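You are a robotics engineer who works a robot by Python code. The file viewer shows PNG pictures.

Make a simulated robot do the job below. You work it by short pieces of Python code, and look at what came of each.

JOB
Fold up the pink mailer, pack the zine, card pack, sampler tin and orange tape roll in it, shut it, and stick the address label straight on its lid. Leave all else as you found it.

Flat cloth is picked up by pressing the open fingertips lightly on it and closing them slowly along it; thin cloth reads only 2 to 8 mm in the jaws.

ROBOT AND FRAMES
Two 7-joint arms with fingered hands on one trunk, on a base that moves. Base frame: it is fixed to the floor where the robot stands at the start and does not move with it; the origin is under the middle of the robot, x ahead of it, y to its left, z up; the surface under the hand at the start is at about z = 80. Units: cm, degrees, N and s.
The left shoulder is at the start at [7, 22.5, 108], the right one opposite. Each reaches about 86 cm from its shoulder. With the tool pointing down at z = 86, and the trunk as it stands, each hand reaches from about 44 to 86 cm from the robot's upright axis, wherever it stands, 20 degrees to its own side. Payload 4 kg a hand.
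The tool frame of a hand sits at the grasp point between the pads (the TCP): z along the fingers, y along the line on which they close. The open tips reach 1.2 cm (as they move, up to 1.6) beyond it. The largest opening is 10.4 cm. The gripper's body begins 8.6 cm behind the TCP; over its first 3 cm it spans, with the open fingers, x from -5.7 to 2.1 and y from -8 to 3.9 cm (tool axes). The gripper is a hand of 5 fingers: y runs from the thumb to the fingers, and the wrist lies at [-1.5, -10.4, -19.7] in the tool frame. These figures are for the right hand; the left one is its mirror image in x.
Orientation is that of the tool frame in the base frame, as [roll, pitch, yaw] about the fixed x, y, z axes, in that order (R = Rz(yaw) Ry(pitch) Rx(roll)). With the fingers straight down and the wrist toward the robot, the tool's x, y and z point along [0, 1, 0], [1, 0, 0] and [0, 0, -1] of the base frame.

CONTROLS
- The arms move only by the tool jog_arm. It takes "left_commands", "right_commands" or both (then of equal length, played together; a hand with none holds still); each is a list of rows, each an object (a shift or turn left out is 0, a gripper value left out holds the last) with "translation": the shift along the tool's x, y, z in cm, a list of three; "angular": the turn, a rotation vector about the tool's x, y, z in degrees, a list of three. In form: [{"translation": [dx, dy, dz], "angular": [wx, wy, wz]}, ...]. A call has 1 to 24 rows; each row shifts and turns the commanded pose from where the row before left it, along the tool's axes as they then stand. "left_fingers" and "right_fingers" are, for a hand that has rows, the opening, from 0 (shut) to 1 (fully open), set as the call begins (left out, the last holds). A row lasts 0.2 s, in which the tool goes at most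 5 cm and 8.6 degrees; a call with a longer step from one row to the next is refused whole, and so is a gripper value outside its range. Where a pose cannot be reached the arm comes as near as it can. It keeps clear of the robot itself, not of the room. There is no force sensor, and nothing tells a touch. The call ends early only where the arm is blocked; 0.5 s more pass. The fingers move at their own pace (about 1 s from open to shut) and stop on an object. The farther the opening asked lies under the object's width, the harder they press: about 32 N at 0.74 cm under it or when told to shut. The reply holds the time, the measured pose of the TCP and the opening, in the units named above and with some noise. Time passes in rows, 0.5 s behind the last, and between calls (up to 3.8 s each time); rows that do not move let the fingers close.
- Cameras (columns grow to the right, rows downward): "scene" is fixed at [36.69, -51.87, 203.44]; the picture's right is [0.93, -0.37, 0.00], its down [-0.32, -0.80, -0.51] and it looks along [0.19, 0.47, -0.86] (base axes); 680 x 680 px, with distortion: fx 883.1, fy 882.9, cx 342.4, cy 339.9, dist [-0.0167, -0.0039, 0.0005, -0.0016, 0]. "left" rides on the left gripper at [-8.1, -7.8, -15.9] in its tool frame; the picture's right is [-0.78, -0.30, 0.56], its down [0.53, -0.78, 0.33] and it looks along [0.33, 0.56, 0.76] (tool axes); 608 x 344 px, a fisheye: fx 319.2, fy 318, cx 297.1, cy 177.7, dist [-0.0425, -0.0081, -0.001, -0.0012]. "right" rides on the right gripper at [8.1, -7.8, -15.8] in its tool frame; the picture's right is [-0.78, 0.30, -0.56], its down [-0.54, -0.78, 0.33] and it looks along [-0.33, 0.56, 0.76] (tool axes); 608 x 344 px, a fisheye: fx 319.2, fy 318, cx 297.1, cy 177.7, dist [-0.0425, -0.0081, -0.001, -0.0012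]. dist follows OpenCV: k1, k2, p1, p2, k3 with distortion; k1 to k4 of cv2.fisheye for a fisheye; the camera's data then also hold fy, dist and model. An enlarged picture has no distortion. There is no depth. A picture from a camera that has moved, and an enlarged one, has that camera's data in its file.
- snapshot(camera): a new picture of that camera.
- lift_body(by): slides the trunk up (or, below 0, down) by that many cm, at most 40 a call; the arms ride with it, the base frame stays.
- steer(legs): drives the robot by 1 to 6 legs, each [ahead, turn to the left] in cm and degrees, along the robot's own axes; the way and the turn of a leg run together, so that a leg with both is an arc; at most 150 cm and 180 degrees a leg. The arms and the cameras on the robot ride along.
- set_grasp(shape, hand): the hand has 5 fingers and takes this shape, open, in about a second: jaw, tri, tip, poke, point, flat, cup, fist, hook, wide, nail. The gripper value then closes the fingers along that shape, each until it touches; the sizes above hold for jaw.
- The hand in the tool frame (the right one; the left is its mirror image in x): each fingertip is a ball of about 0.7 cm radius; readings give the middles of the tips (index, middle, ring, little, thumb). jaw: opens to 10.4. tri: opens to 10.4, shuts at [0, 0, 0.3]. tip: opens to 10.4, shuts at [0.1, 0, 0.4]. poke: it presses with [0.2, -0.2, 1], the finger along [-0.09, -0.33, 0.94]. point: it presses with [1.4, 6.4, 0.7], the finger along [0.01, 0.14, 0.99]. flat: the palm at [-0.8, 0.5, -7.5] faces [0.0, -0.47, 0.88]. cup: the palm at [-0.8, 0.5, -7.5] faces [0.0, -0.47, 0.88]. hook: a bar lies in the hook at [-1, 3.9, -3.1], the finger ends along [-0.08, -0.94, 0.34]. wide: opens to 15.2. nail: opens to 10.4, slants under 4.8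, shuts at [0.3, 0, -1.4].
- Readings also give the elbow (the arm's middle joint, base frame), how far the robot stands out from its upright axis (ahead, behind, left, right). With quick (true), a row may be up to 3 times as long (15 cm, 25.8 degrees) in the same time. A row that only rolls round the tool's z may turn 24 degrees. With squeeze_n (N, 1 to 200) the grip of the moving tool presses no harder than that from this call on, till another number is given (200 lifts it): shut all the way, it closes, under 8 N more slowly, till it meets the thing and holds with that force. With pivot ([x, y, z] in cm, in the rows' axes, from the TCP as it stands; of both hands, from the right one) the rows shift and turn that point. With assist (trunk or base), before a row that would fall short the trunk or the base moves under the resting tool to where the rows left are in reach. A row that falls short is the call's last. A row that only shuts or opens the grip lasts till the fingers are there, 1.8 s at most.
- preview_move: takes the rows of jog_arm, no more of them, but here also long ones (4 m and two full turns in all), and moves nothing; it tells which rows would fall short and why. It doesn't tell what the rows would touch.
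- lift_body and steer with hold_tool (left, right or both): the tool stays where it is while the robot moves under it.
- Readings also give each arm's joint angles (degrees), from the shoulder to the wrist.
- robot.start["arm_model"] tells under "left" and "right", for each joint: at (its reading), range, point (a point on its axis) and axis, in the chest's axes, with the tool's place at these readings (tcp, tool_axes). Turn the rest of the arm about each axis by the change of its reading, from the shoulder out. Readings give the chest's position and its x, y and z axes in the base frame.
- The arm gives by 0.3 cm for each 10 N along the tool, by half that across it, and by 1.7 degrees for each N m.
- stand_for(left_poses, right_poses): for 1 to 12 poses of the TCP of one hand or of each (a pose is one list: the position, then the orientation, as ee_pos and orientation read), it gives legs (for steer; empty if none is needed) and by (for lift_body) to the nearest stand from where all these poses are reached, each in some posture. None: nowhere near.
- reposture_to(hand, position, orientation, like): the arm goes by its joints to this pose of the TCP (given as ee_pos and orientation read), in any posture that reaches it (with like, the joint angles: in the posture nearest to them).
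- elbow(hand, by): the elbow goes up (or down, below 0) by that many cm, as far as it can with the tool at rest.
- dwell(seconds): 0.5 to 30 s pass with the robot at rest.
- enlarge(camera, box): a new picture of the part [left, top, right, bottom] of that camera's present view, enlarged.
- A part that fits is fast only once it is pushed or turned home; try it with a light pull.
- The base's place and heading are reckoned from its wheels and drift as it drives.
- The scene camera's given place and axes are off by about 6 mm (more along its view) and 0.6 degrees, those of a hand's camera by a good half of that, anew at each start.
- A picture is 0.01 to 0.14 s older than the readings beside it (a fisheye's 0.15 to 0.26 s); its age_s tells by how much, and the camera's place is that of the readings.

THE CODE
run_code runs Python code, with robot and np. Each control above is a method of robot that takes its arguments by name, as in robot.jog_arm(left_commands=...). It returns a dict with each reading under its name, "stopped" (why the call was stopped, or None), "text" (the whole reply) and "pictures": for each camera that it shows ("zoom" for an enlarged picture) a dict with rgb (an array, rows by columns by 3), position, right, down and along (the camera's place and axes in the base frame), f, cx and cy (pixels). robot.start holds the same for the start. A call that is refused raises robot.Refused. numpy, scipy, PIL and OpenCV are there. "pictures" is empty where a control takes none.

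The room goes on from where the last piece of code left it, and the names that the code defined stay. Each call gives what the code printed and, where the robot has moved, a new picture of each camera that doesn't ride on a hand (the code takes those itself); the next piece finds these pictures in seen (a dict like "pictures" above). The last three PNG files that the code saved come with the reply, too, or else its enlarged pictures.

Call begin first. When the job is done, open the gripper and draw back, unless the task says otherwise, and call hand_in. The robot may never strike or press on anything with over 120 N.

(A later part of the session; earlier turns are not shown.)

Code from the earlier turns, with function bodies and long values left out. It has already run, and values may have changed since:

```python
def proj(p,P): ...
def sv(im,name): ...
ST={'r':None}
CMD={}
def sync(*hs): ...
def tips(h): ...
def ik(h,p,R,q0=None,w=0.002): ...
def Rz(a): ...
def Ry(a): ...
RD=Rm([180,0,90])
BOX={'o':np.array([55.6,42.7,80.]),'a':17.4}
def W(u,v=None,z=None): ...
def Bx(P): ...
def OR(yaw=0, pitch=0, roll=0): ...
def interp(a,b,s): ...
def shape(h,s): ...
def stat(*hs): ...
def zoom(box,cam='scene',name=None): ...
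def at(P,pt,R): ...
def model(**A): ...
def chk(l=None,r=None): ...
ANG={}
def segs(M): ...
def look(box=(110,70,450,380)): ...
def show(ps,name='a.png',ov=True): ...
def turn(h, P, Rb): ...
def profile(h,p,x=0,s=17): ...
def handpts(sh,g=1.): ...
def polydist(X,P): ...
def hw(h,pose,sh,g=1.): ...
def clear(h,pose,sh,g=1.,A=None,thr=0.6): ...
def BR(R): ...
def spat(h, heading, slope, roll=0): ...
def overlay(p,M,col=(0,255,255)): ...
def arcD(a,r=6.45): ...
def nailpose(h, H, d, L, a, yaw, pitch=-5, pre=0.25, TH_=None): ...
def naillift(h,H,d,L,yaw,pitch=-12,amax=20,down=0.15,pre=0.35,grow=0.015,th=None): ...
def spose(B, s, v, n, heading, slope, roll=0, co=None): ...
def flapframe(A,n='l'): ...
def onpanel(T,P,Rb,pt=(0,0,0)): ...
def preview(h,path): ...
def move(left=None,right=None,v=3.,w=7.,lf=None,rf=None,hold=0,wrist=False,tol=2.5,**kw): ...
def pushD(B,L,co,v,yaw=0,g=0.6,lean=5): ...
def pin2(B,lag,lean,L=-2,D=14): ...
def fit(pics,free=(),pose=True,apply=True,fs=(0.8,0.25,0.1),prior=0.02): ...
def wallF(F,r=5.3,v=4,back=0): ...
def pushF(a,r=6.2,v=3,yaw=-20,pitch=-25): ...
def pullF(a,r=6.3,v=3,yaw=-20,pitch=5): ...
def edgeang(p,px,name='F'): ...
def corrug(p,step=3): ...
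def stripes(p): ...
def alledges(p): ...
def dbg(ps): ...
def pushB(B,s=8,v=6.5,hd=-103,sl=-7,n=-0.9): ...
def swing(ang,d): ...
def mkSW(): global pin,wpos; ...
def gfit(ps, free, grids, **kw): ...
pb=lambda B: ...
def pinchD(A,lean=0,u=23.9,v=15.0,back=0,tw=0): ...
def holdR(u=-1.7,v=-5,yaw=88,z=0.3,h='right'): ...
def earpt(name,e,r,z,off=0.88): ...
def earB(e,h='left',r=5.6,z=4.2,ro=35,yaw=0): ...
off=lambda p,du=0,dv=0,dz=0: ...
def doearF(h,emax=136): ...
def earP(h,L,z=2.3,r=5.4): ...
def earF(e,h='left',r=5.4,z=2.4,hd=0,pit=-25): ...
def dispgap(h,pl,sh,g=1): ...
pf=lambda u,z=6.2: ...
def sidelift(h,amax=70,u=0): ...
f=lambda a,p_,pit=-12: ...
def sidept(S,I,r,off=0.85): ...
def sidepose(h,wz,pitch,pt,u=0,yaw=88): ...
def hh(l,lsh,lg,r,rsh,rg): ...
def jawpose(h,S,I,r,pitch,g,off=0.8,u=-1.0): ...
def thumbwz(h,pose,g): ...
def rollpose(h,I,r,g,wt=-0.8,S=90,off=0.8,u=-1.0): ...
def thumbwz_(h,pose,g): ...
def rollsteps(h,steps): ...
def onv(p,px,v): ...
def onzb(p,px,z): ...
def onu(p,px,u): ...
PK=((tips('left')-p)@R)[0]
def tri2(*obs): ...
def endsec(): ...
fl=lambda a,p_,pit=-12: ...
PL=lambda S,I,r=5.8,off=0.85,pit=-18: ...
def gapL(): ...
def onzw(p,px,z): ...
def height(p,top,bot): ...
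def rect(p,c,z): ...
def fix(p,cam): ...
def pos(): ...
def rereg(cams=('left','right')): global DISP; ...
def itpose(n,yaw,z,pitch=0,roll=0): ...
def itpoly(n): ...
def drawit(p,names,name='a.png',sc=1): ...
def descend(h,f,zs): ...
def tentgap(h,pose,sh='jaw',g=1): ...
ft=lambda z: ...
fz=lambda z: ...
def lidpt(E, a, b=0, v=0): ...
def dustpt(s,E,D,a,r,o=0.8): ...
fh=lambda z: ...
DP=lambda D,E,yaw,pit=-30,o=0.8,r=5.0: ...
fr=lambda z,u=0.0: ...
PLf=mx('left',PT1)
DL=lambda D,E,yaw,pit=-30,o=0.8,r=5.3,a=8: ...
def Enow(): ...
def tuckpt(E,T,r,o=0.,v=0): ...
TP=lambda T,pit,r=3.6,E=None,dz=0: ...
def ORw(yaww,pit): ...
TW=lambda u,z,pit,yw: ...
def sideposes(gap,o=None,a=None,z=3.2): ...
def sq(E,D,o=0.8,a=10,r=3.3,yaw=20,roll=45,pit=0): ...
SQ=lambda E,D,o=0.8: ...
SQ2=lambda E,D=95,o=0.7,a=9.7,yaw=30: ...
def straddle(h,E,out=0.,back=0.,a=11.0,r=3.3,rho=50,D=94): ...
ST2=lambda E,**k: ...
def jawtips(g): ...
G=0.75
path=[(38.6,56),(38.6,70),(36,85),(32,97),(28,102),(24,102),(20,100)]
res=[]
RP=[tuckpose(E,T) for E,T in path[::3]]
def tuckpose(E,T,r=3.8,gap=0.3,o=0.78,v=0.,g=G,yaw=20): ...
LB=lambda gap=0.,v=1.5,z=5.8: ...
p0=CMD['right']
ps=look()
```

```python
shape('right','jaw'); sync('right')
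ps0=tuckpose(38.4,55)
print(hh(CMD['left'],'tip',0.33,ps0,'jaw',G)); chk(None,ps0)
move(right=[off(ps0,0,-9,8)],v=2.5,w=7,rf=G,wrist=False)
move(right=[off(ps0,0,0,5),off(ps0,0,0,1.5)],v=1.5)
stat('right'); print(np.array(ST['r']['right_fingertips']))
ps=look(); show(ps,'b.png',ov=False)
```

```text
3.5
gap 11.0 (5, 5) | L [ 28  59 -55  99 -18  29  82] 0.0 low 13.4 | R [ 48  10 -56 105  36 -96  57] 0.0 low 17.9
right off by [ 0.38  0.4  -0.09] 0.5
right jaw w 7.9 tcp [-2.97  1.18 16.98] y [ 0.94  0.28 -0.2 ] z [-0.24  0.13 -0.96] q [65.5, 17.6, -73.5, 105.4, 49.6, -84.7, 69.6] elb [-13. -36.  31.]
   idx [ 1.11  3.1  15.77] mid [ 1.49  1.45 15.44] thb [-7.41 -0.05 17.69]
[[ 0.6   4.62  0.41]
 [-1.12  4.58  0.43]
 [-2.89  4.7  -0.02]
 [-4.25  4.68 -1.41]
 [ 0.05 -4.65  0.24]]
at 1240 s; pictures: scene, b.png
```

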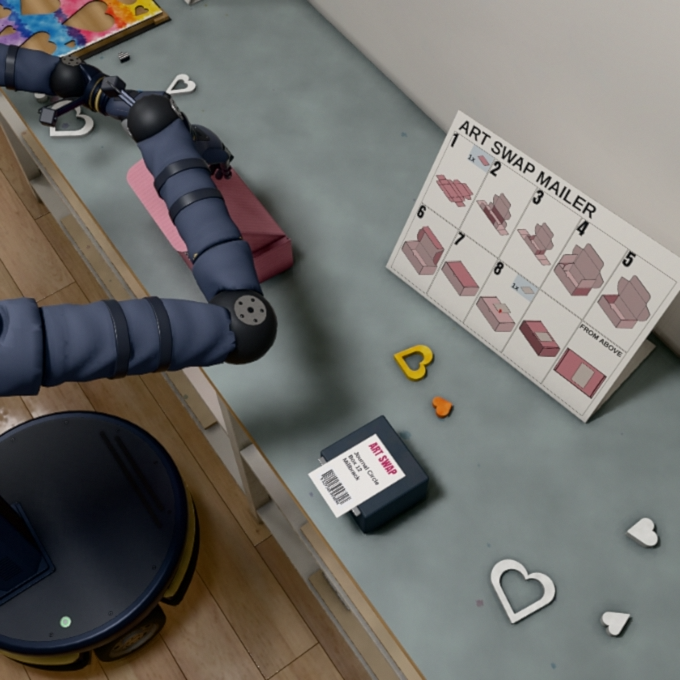

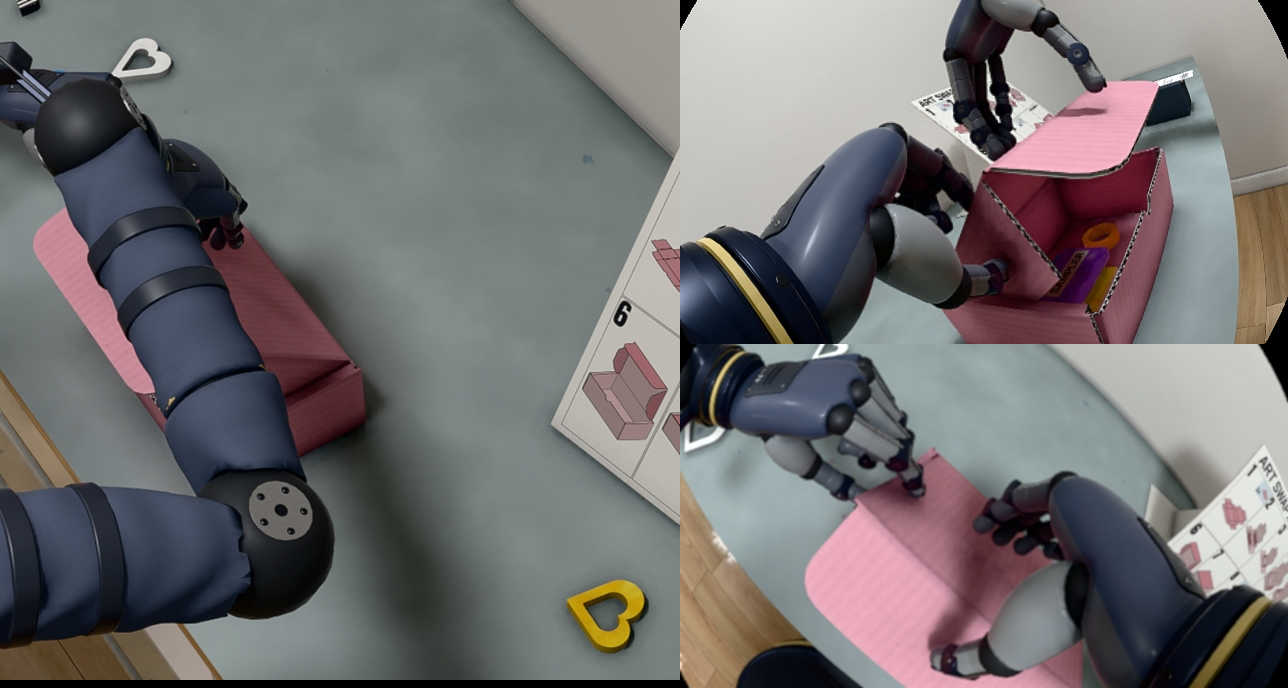

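```python
move(right=[ps0],v=0.5,hold=2); stat('right')
p0=CMD['left']
move(left=[off(p0,0.5,1.2,0.6)],v=0.4)
move(left=[off(p0,2,5,3),off(p0,8,7,4)],v=2)
ps=look(); fit(ps,('L','T'),fs=(0.3,0.1)); print(BOX,Enow()); show(ps,'b.png')
```

```text
right jaw w 7.91 tcp [-3.    1.45 15.52] y [ 0.94  0.28 -0.2 ] z [-0.25  0.13 -0.96] q [64.1, 17.6, -74.4, 104.7, 48.1, -83.4, 69.5] elb [-14. -35.  30.]
   idx [ 1.09  3.37 14.3 ] mid [ 1.47  1.72 13.97] thb [-7.43  0.22 16.24]
fit d [ 0.04 -0.25  0.16] {'L': 52.9, 'T': 56.1} med 0.08
{'o': array([51.36, 40.23, 80.03]), 'a': np.float64(10.352905931671183)} 37.062673702989855
at 1245 s; pictures: scene, b.png
```

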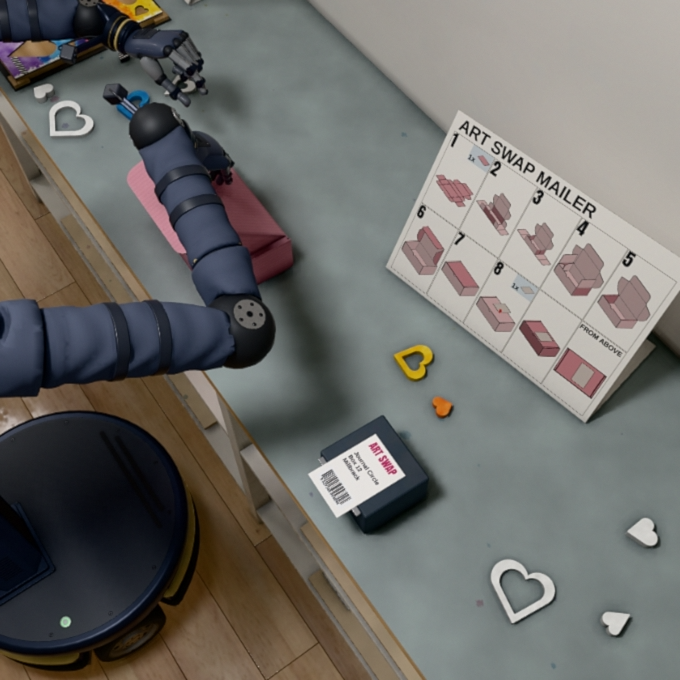

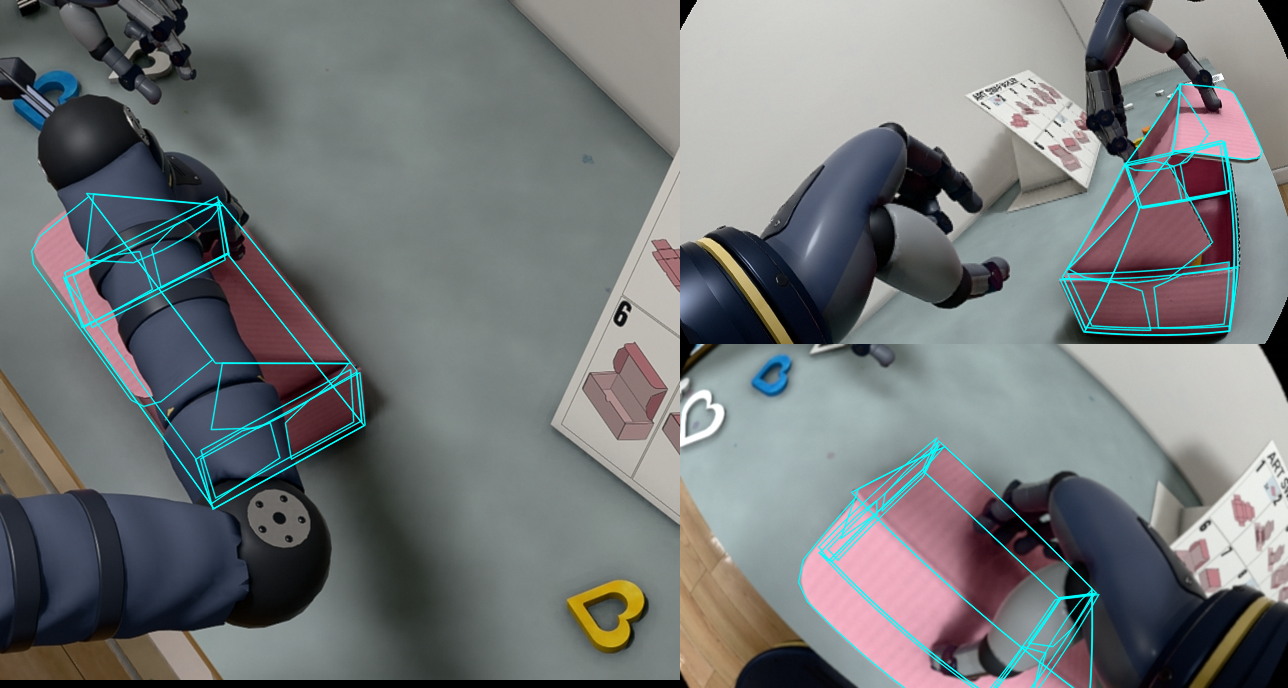

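```python
shape('left','poke'); sync('left')
wp=[off(LB(4),0,8,6),off(LB(2.5),0,2,1.5),LB(0.8)]
prev=CMD['left']
for w_ in wp:
    for t in(0.33,0.66,1):
        p=interp(prev,w_,t); print(np.round(Bx(p[0]),1),hh(p,'poke',1,CMD['right'],'jaw',G),clear('left',p,'poke',1,thr=1.0),np.round(ik('left',*p)[0]))
    prev=w_
move(left=wp,v=2,w=6); stat('left')
ps=look(); fit(ps,('L','T','B'),fs=(0.3,0.1)); print(BOX,Enow()); show(ps,'b.png')
```

```text
[ 8.9 14.8 15.2] 12.0 {} [ 60.  52. -73.  75. -37.  46. 117.]
[10.7 12.3 13.6] 11.4 {} [ 71.  40. -83.  61. -47.  57. 135.]
[12.5  9.7 12. ] 11.3 {} [ 77.  19. -90.  30. -50.  76. 140.]
[12.   7.7 10.5] 10.1 {} [ 75.  18. -91.  32. -50.  73. 141.]
[11.5  5.8  9. ] 9.0 {} [ 74.  17. -92.  33. -50.  70. 142.]
[11.   3.7  7.5] 8.4 {} [ 73.  15. -92.  34. -50.  68. 143.]
[10.5  3.1  7. ] 7.6 {} [ 72.  16. -93.  37. -51.  66. 144.]
[9.9 2.4 6.5] 6.6 {} [ 72.  16. -93.  39. -51.  64. 145.]
[9.3 1.7 6. ] 5.6 {'B:idxT': 0.8} [ 72.  17. -94.  41. -51.  62. 146.]
left poke w 0.0 tcp [9.31 1.7  5.76] y [ 0.59 -0.79 -0.14] z [-0.5  -0.22 -0.84] q [71.7, 16.9, -94.3, 41.7, -51.0, 61.6, 146.4] elb [-14.  26.  34.]
   idx [9.05 1.36 5.65] mid [12.    3.51  9.34] thb [10.81  2.58  9.59]
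fit d [ 0.29 -0.19 -0.55] {'L': 49.0, 'T': 53.3, 'B': 91.9} med 0.05
{'o': array([51.68, 40.1 , 80.03]), 'a': np.float64(9.802775282014903)} 39.10968843085851
at 1250 s; pictures: scene, b.png
```

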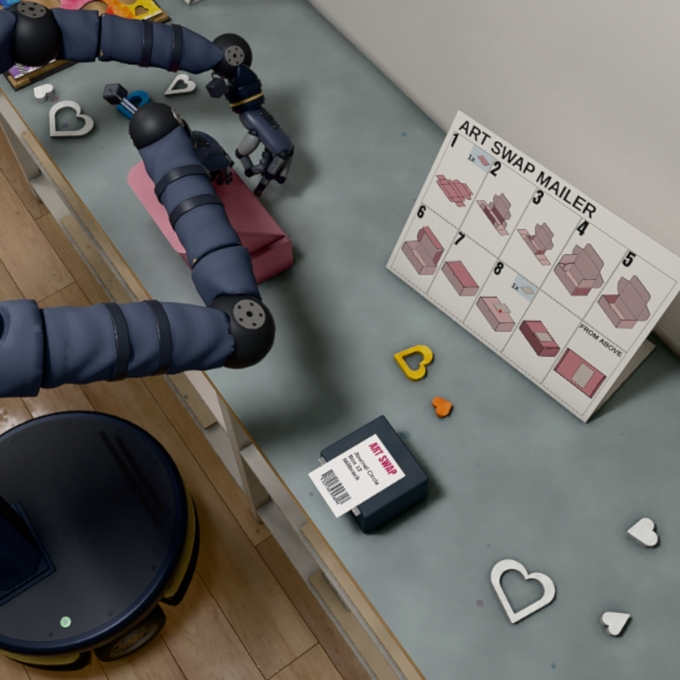

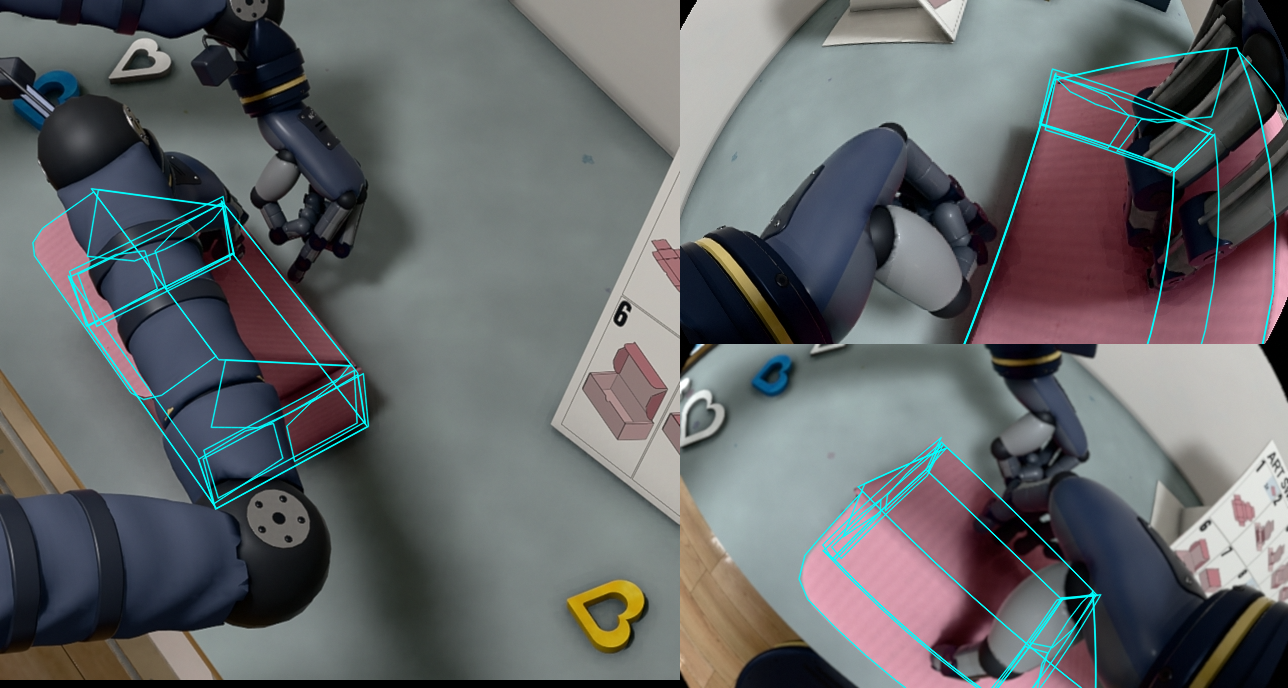

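```python
BOX['o']=np.array([51.42,40.2,80.03]); BOX['a']=10.15; ANG.update(B=90,L=52,T=55)
move(left=[LB(0.05,v=0.5)],v=0.4,hold=1)
move(right=[tuckpose(38,T) for T in(60,68,76)]+[tuckpose(37,84)],v=0.35,w=2,hold=2); stat()
ANG.update(L=53,T=82)
ps=look(); fit(ps,('L','T'),fs=(0.5,0.25,0.1)); print(BOX,Enow()); show(ps,'b.png')
```

```text
left poke w 0.0 tcp [8.55 0.45 6.07] y [ 0.59 -0.79 -0.14] z [-0.5  -0.22 -0.84] q [71.9, 17.4, -94.8, 45.0, -51.6, 59.7, 148.6] elb [-14.  26.  34.]
   idx [8.35 0.19 5.87] mid [11.23  2.27  9.65] thb [10.04  1.33  9.9 ]
right jaw w 7.98 tcp [-2.55  1.37 13.98] y [ 0.96  0.26 -0.06] z [-0.1   0.16 -0.98] q [61.1, 19.8, -77.1, 109.1, 36.2, -80.1, 74.0] elb [-14. -36.  29.]
   idx [ 1.72  3.2  13.43] mid [ 2.1   1.55 13.09] thb [-7.29  0.19 13.96]
fit d [ 0.48 -0.03  1.1 ] {'L': 57.3, 'T': 74.8} med 0.05
{'o': array([51.9 , 40.25, 80.03]), 'a': np.float64(11.248454477133023)} 32.688833019814744
at 1254 s; pictures: scene, b.png
```

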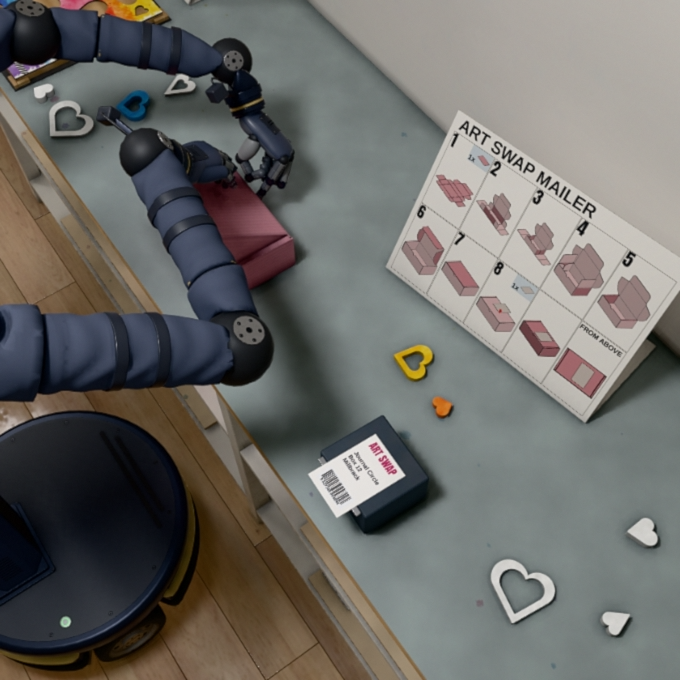

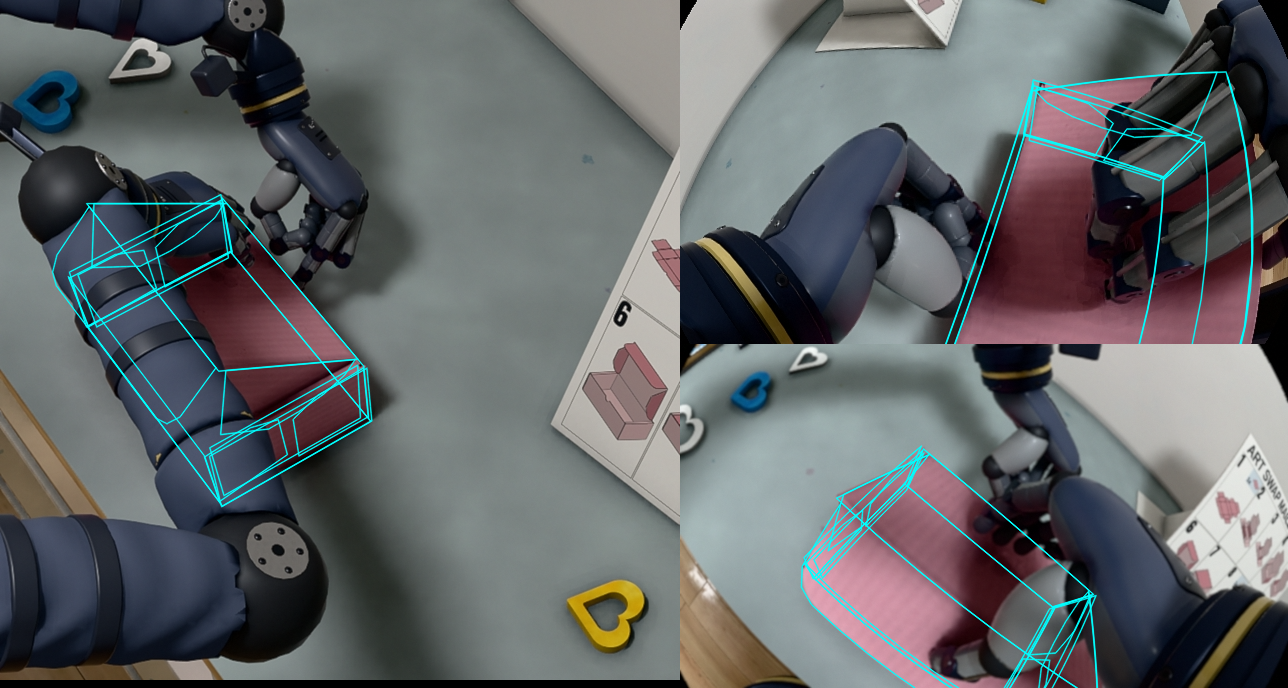

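```python
def thumb_ro():
    t=Bx(tips('right'))[4]; E=Enow(); T=ANG['T']; H=tuckpt(E,T,0); a=tuckpt(E,T,1)-H; b=tuckpt(E,T,0,1)-H
    return round(float((t-H)@a),2),round(float((t-H)@b),2)
print(thumb_ro())
def tp(E,T,r,gap=0.5):
    p=tuckpose(E,T,r=r,gap=gap,o=0.8); e=W(*Bx(tips('right')[4]))-(CMD['right'][0]+CMD['right'][1]@np.array([0,-0.8-5.2*G,0.25]))
    return (p[0]-e,p[1])
r0=thumb_ro()[0]
move(right=[tp(33.5,82,r0),tp(34,90,r0),tp(34,98,r0)],v=0.3,w=2,hold=2); stat()
ANG.update(L=57,T=96)
ps=look(); fit(ps,('L','T'),fs=(0.5,0.25,0.1)); print(BOX,Enow(),thumb_ro()); show(ps,'b.png')
z=zoom((90,90,390,344),'right'); sv(np.hstack([z['rgb'],overlay(z,model(**ANG))]),'a.png')
```

```text
(3.21, 0.88)
left poke w 0.0 tcp [8.21 0.51 6.03] y [ 0.58 -0.8  -0.14] z [-0.5  -0.21 -0.84] q [72.0, 17.3, -94.8, 44.8, -51.6, 59.7, 148.6] elb [-14.  26.  34.]
   idx [8.   0.26 5.83] mid [10.92  2.28  9.62] thb [9.71 1.36 9.86]
right jaw w 7.68 tcp [-2.07  1.04 13.38] y [ 0.96  0.27 -0.04] z [-0.08  0.15 -0.98] q [60.9, 20.3, -77.8, 107.8, 35.1, -77.7, 71.6] elb [-16. -37.  29.]
   idx [ 2.19  2.91 12.91] mid [ 2.6   1.26 12.6 ] thb [-6.67 -0.14 13.3 ]
fit d [0.07 0.02 1.59] {'L': 56.9, 'T': 107.7} med 0.05
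{'o': array([51.97, 40.28, 80.03]), 'a': np.float64(12.833842170997562)} 33.078893748892135 (2.69, 1.34)
at 1256 s; pictures: scene, b.png, a.png
```

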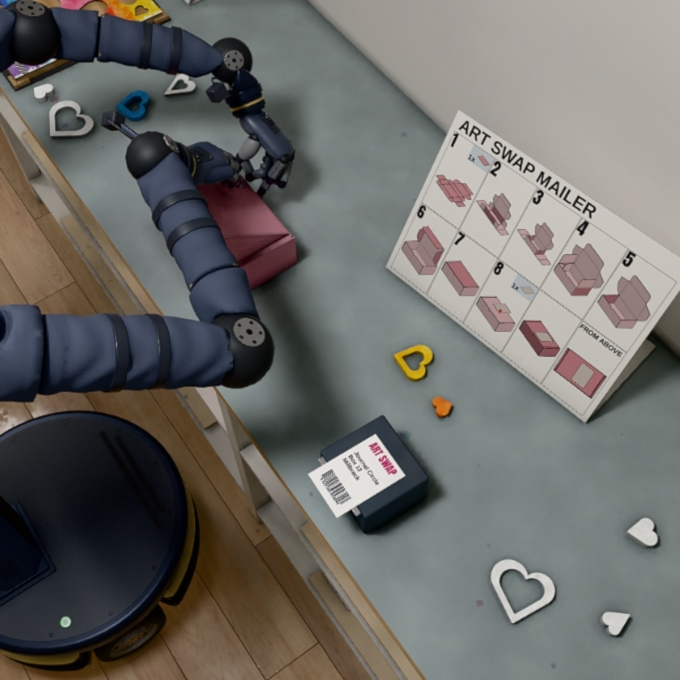

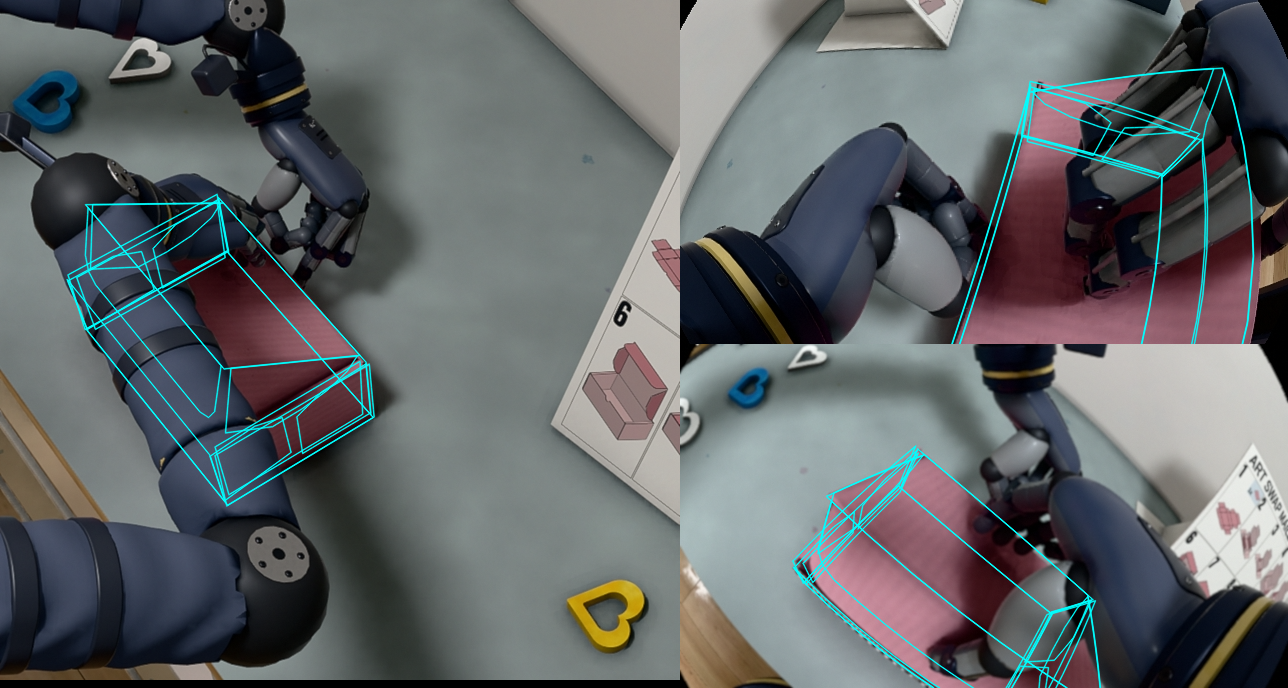

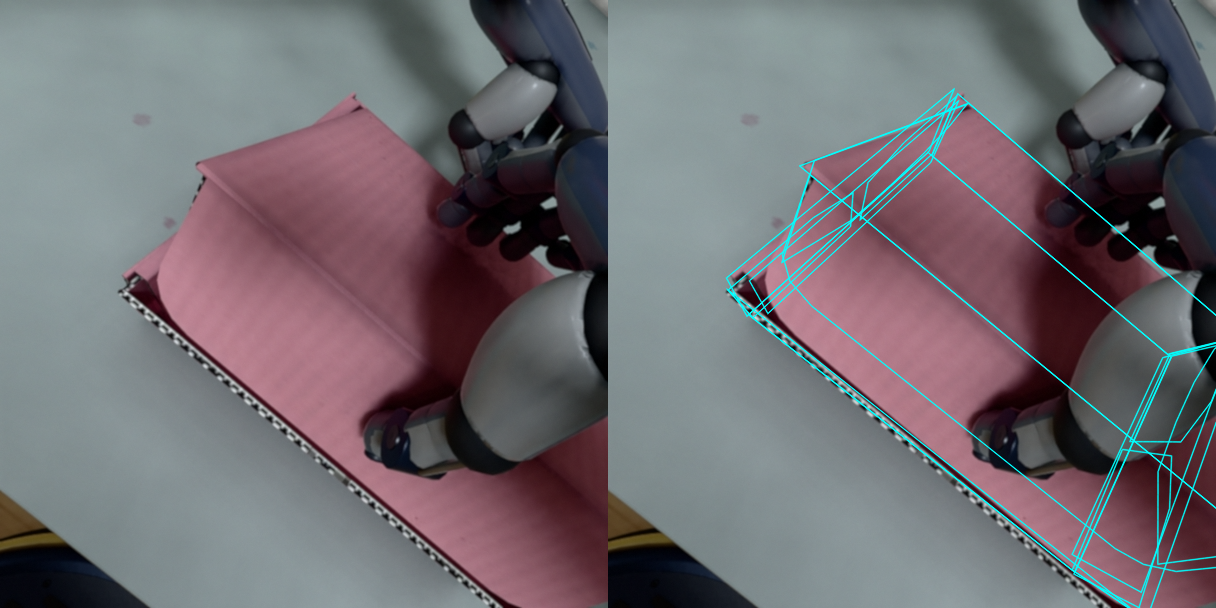

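```python
print('cam',np.round(Bx(z['position']),1))
for T in(92,96,100):
    ANG['T']=T; P=np.array([W(*tuckpt(Enow(),T,6.9,0.07,v)) for v in(8,4,0,-4)]); print(T,np.round(proj(z,P)).tolist(),np.round(tuckpt(Enow(),T,6.9),2),thumb_ro())
print('rim',[onzb(z,px,7.55) for px in((200,360),(300,441),(450,563))])
z2=zoom((140,220,260,340),'right'); ANG['T']=96; sv(np.hstack([z2['rgb'],overlay(z2,model(**ANG))]),'a.png')
```

```text
cam [-10.1   4.6  30.6]
92 [[169.0, 341.0], [254.0, 407.0], [336.0, 472.0], [416.0, 535.0]] [-8.3   0.    9.63] (2.95, 0.57)
96 [[179.0, 333.0], [261.0, 398.0], [341.0, 462.0], [419.0, 523.0]] [-7.88  0.    9.4 ] (2.91, 0.77)
100 [[188.0, 325.0], [269.0, 389.0], [347.0, 451.0], [423.0, 512.0]] [-7.45  0.    9.19] (2.85, 0.97)
rim [array([-8.05,  6.9 ,  7.55]), array([-8.11,  1.55,  7.55]), array([-8.22, -6.83,  7.55])]
at 1256 s; pictures: a.png
```

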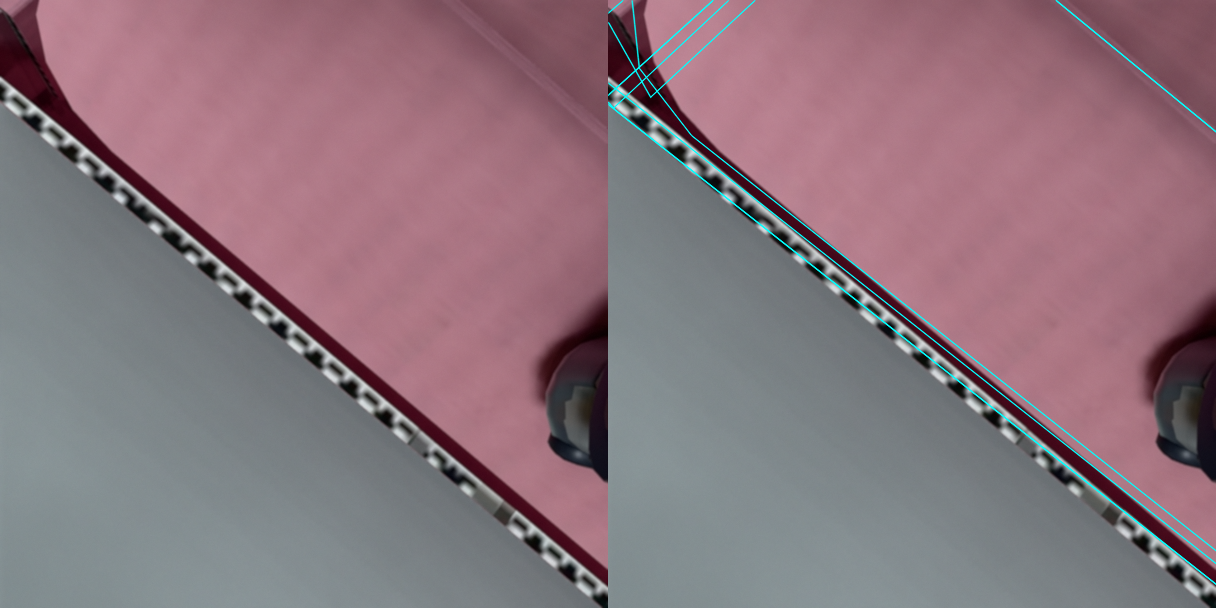

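```python
ANG['T']=95.5; r0=thumb_ro()[0]; print(thumb_ro())
def tpd(E,T,r,base,gap=0.5):
    # move relative to the present estimate base=(E,T,r)
    a=tuckpose(base[0],base[1],r=base[2],gap=gap); b=tuckpose(E,T,r=r,gap=gap); th=np.array([0,-0.8-5.2*G,0.25])
    P=CMD['right'][0]+CMD['right'][1]@th+(b[0]+b[1]@th)-(a[0]+a[1]@th); return (P-b[1]@th,b[1])
b0=(Enow(),95.5,r0)
move(right=[tpd(32,100.5,r0,b0),tpd(29.5,101,r0,b0)],v=0.2,w=1.5,hold=2); stat('right')
ANG.update(L=90-29.5,T=100)
z=zoom((90,90,390,344),'right'); ps=look(); fit(ps,('L',),fs=(0.2,0.1)); print(Enow(),thumb_ro()); sv(np.hstack([z['rgb'],overlay(z,model(**ANG))]),'a.png')
```

```text
(2.91, 0.75)
right jaw w 7.97 tcp [-2.22  1.29 12.41] y [0.96 0.27 0.01] z [-0.03  0.15 -0.99] q [60.8, 20.7, -80.1, 108.5, 31.9, -75.6, 71.6] elb [-17. -36.  29.]
   idx [ 2.05  3.17 12.13] mid [ 2.48  1.53 11.86] thb [-6.66  0.1  12.03]
fit d [-0.22 -0.08 -1.64] {'L': 59.8} med 0.04
30.187297717837254 (3.16, 0.23)
at 1258 s; pictures: scene, a.png
```

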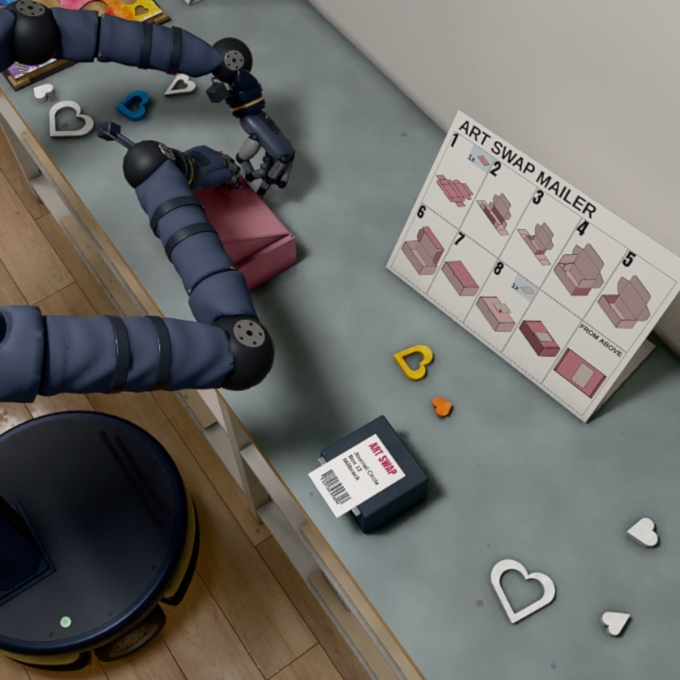

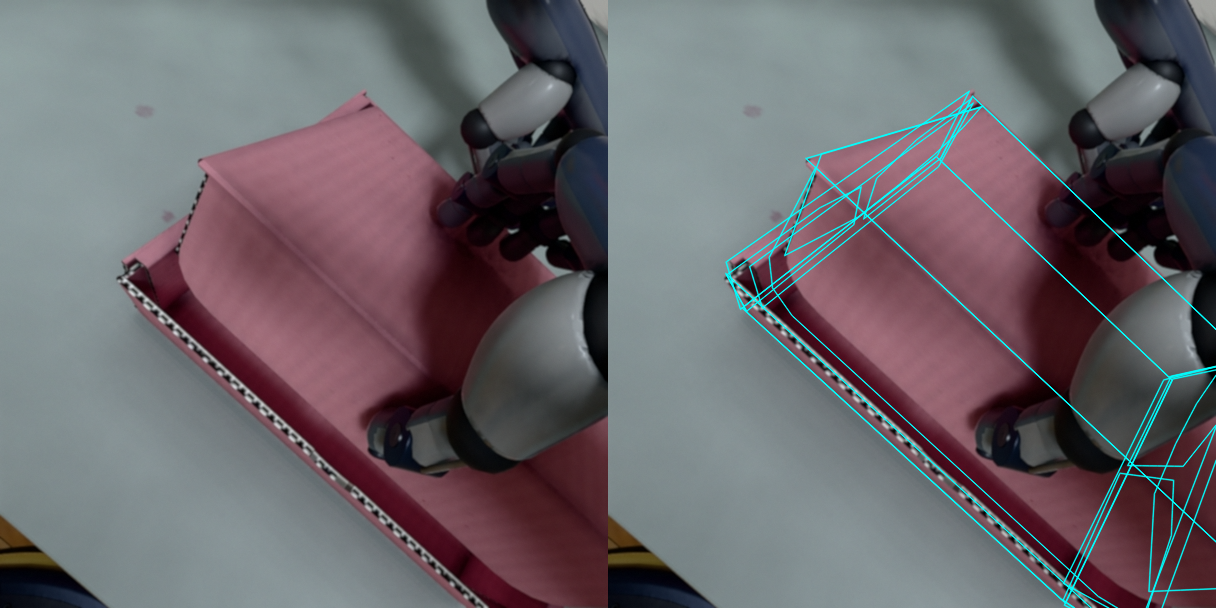

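```python
for T in(104,108,112):
    ANG['T']=T; P=np.array([W(*tuckpt(Enow(),T,6.9,0.07,v)) for v in(8,4,0,-4)]); print(T,np.round(proj(z,P)).tolist(),np.round(tuckpt(Enow(),T,6.9),2),thumb_ro())
ANG['T']=108; r0=thumb_ro()[0]; b0=(Enow(),108,r0)
move(right=[tpd(27,106,r0,b0),tpd(24,105,r0,b0),tpd(21.5,103,r0,b0)],v=0.25,w=1.5,hold=2); stat('right')
ANG.update(L=90-22,T=102)
z=zoom((90,90,390,344),'right'); ps=look(); fit(ps,('L',),fs=(0.3,0.1)); print(Enow(),thumb_ro()); sv(np.hstack([z['rgb'],overlay(z,model(**ANG))]),'a.png')
```

```text
104 [[196.0, 312.0], [271.0, 381.0], [345.0, 449.0], [418.0, 516.0]] [-7.05  0.    8.29] (3.13, 0.45)
108 [[205.0, 304.0], [279.0, 372.0], [351.0, 439.0], [423.0, 505.0]] [-6.58  0.    8.17] (3.09, 0.67)
112 [[215.0, 297.0], [287.0, 363.0], [358.0, 429.0], [428.0, 493.0]] [-6.11  0.    8.09] (3.04, 0.89)
right jaw w 7.92 tcp [-2.8   1.23 11.03] y [0.95 0.26 0.16] z [ 0.13  0.15 -0.98] q [56.6, 21.5, -84.0, 113.1, 15.7, -76.9, 78.0] elb [-17. -37.  27.]
   idx [ 1.47  3.09 11.44] mid [ 1.92  1.44 11.23] thb [-7.24  0.    9.97]
fit d [0.21 0.08 1.18] {'L': 67.0} med 0.07
22.992164640767086 (3.54, 0.84)
at 1260 s; pictures: scene, a.png
```

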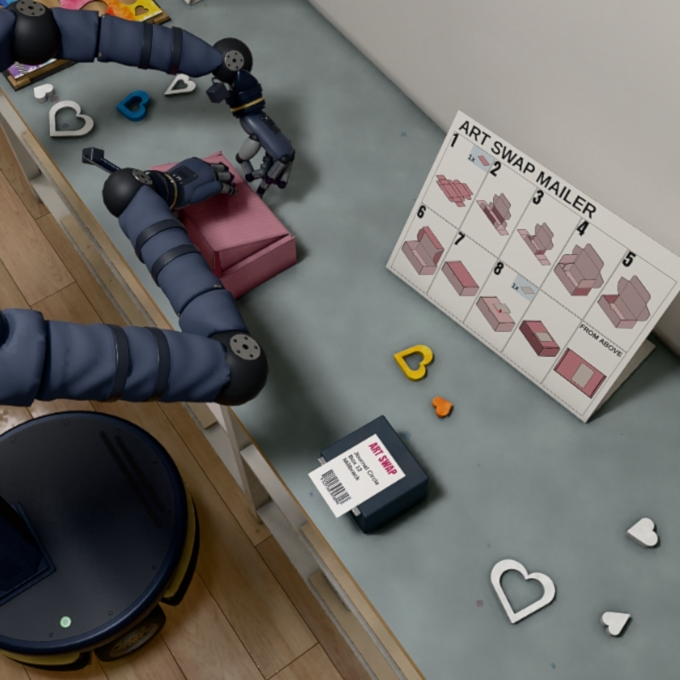

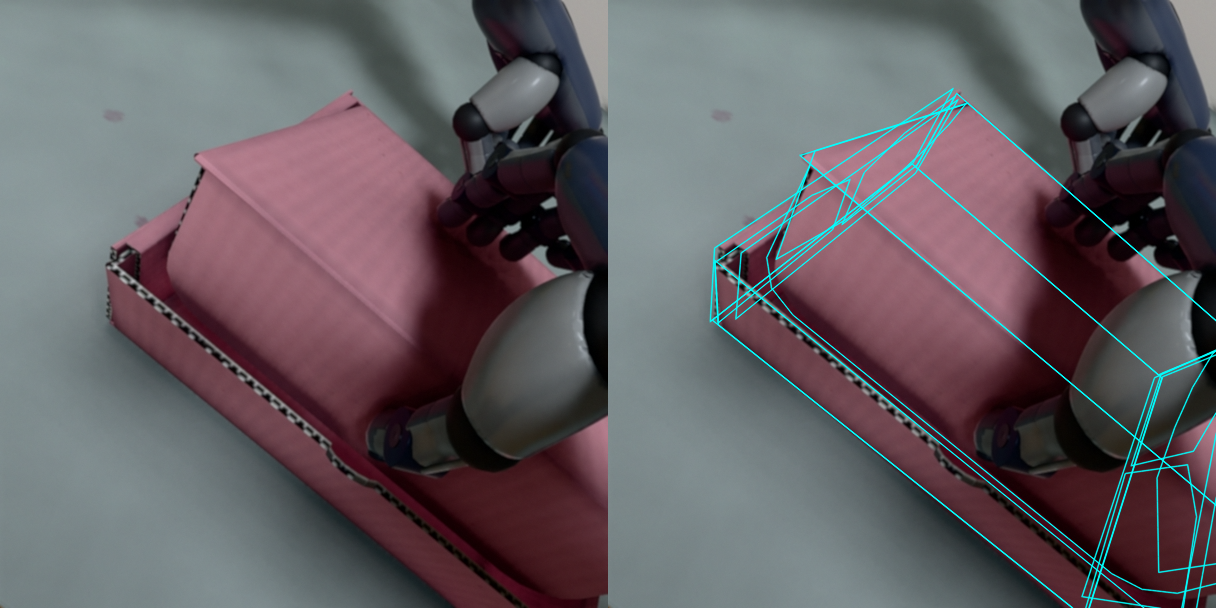

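```python
ANG['T']=106; r0=thumb_ro()[0]; b0=(Enow(),106,r0); print(b0)
def finger_b():
    t=Bx(tips('right')); E=Enow(); H=lidpt(E,0); a=lidpt(E,1)-H; b=lidpt(E,0,1)-H
    return np.round((t-H)@a,2),np.round((t-H)@b,2)
print(finger_b())
move(right=[tpd(20,103,r0,b0),tpd(17.5,100,r0,b0)],v=0.25,w=1.5,hold=2); stat('right')
ANG.update(L=90-18,T=100)
z=zoom((90,90,390,344),'right'); ps=look(); fit(ps,('L',),fs=(0.3,0.1)); print(Enow(),thumb_ro(),finger_b()); sv(np.hstack([z['rgb'],overlay(z,model(**ANG))]),'a.png')
```

```text
(np.float64(22.992164640767086), 106, 3.47)
(array([ 7.15,  6.68,  6.29,  6.62, 14.64]), array([ 1.14,  1.11,  1.56,  2.73, -3.64]))
right off by [ 0.44 -0.05  0.01] 0.4
right jaw w 7.6 tcp [-3.49  1.09 10.43] y [0.93 0.26 0.27] z [ 0.24  0.16 -0.96] q [54.4, 22.3, -87.7, 115.1, 5.0, -75.9, 81.1] elb [-19. -37.  26.]
   idx [ 0.72  2.91 11.34] mid [ 1.19  1.26 11.16] thb [-7.61 -0.1   8.95]
fit d [-0.02  0.31  0.05] {'L': 66.7} med 0.08
23.28584092356907 (4.66, 0.62) (array([ 7.64,  7.14,  6.79,  7.22, 14.35]), array([ 0.79,  0.8 ,  1.28,  2.41, -4.7 ]))
at 1262 s; pictures: scene, a.png
```

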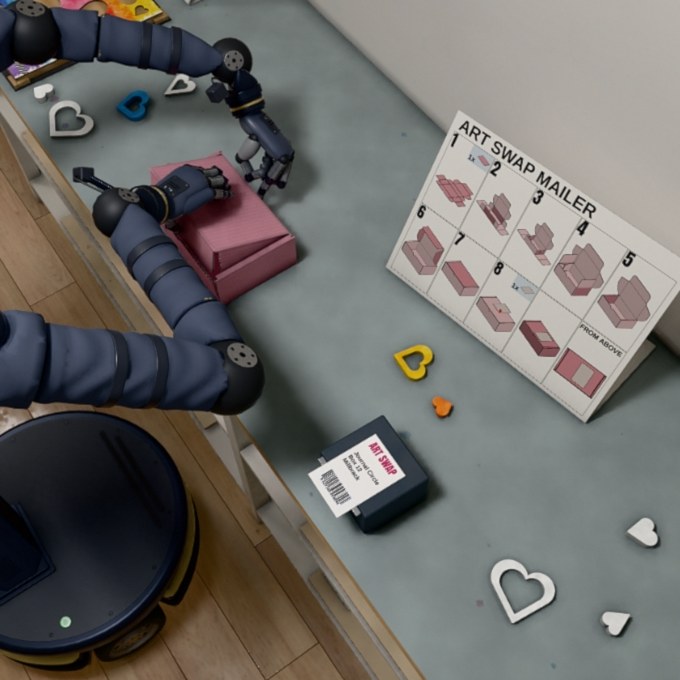

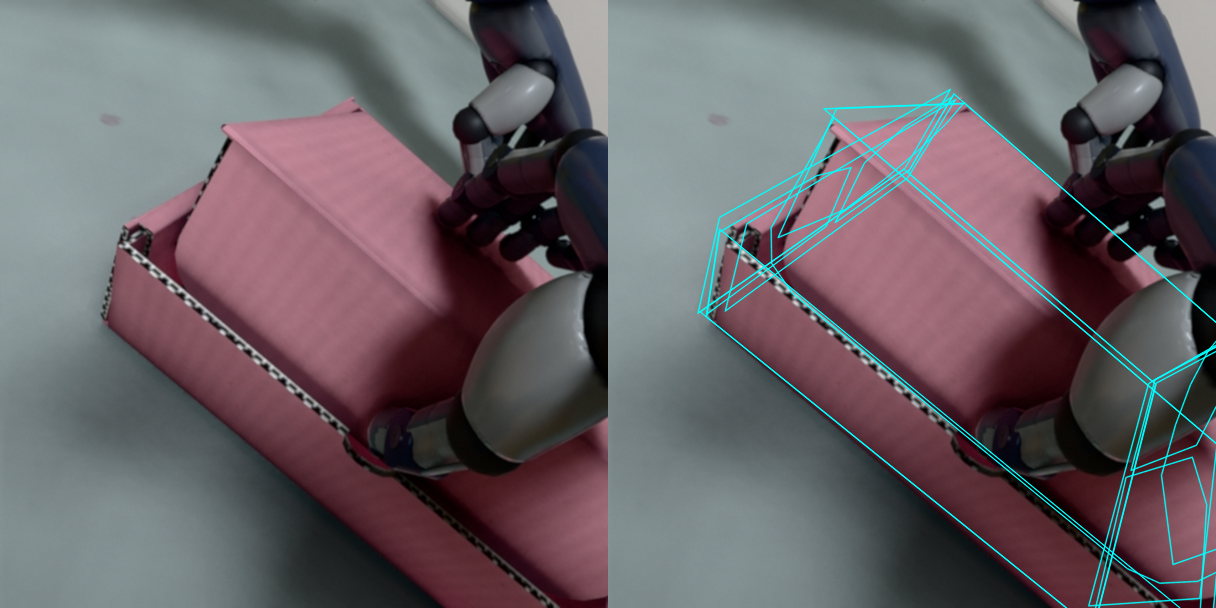

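```python
BOX['o']=BOX['o']-Rz(BOX['a'])@np.array([0,0.25,0])
th=np.array([0,-0.8-5.2*G,0.25])
def piv(p,pt,deg,d=(0,0,0)):
    R=Rz(BOX['a'])@Ry(deg)@Rz(-BOX['a'])@p[1]; return (p[0]+p[1]@pt-R@pt+Rz(BOX['a'])@np.array(d,float),R)
p1=piv(CMD['right'],th,7,(-0.15,0,0.1))
move(right=[p1],v=0.2,w=1,hold=2); stat('right')
ANG.update(L=90-16,T=100)
z=zoom((90,90,390,344),'right'); ps=look(); fit(ps,('L',),fs=(0.3,0.1)); print(Enow(),thumb_ro(),finger_b()); sv(np.hstack([z['rgb'],overlay(z,model(**ANG))]),'a.png')
```

```text
right off by [0.48 0.15 0.16] 1.4
right jaw w 7.97 tcp [-3.42  1.23 10.15] y [0.95 0.25 0.18] z [ 0.14  0.17 -0.98] q [55.4, 22.3, -85.2, 113.3, 13.3, -74.6, 78.8] elb [-19. -37.  26.]
   idx [ 0.86  3.05 10.64] mid [ 1.3   1.4  10.41] thb [-7.87  0.09  8.99]
fit d [0.03 0.02 0.62] {'L': 72.1} med 0.07
17.94046223398631 (3.27, 1.06) (array([ 7.21,  6.73,  6.3 ,  6.53, 15.03]), array([ 0.86,  0.77,  1.17,  2.34, -3.4 ]))
at 1264 s; pictures: scene, a.png
```

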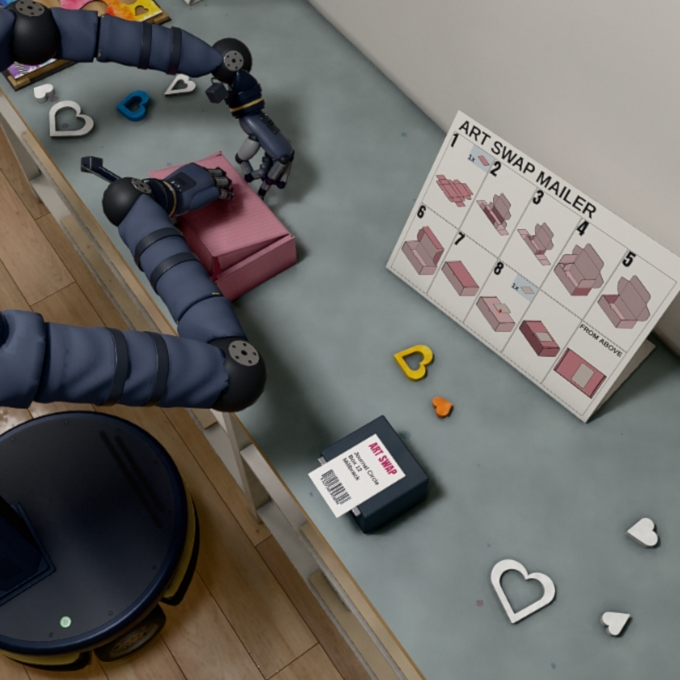

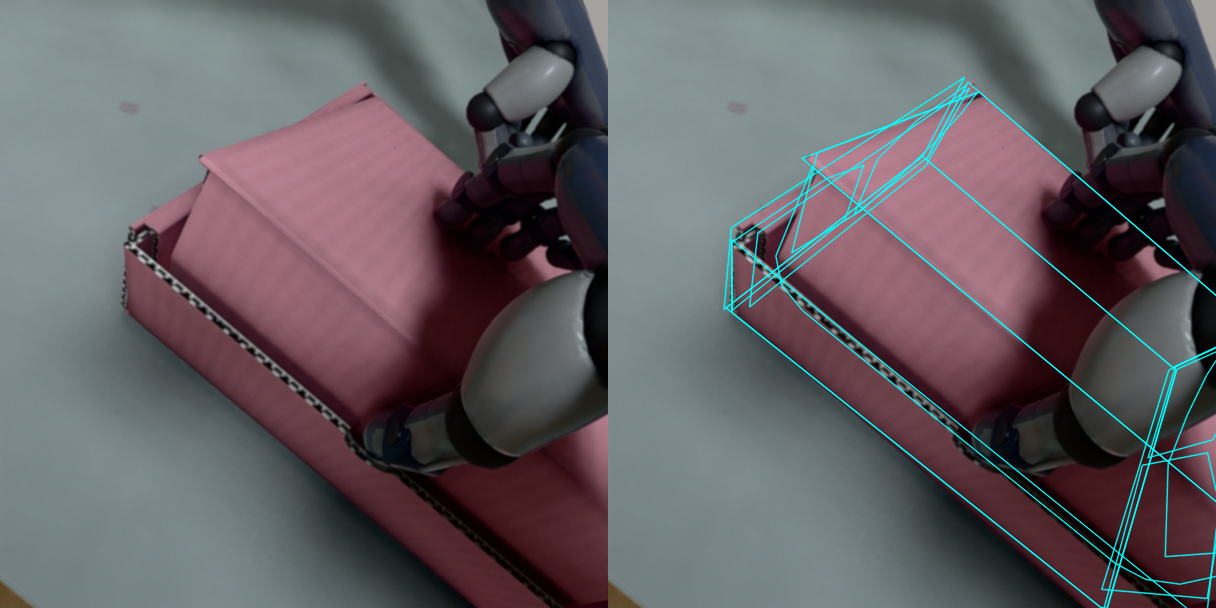

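```python
fm=np.array([-0.3,4.6,0.42])
p2=piv(CMD['right'],fm,6,(-0.5,0,-0.1)); p3=piv(CMD['right'],fm,22,(-0.7,0,-0.2))
for p in(p2,p3): print(clear('right',p,'jaw',G,thr=0.8),hh(CMD['left'],'poke',1,p,'jaw',G),np.round(ik('right',*p)[0]))
move(right=[p2,p3],v=0.3,w=2,hold=2); stat('right')
ANG.update(L=90-16,T=92)
z=zoom((90,90,390,344),'right'); ps=look(); fit(ps,('L','F'),fs=(0.3,0.1)); print(Enow(),thumb_ro(),finger_b()); sv(np.hstack([z['rgb'],overlay(z,model(**ANG))]),'a.png')
```

```text
{'L:idx': 0.1, 'L:idxT': -0.6, 'L:mid': 0.1, 'L:midT': -0.8, 'L:rng': 0.3, 'L:rngT': -0.5} 5.3 [ 57.  22. -83. 113.  24. -75.  76.]
{'L:idx': 0.0, 'L:idxT': -0.7, 'L:mid': -0.2, 'L:midT': -0.8, 'L:rng': -0.1, 'L:rngT': -0.8, 'L:litT': 0.6} 5.0 [ 59.  20. -75. 104.  45. -78.  68.]
right off by [0.61 0.07 0.06] 1.2
right jaw w 7.75 tcp [-3.79  1.17 11.56] y [ 0.95  0.24 -0.2 ] z [-0.24  0.17 -0.96] q [60.6, 20.1, -77.2, 104.1, 45.1, -76.9, 69.5] elb [-17. -36.  29.]
   idx [ 0.39  2.93 10.39] mid [ 0.56  1.3  10.02] thb [-8.35  0.1  12.17]
fit d [-0.18 -0.29 -1.19] {'L': 69.9, 'F': 86.9} med 0.06
20.14664623071718 (1.03, 1.73) (array([ 7.48,  7.17,  6.48,  6.26, 16.25]), array([ 0.23, -0.05,  0.21,  1.4 , -1.09]))
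at 1267 s; pictures: scene, a.png
```

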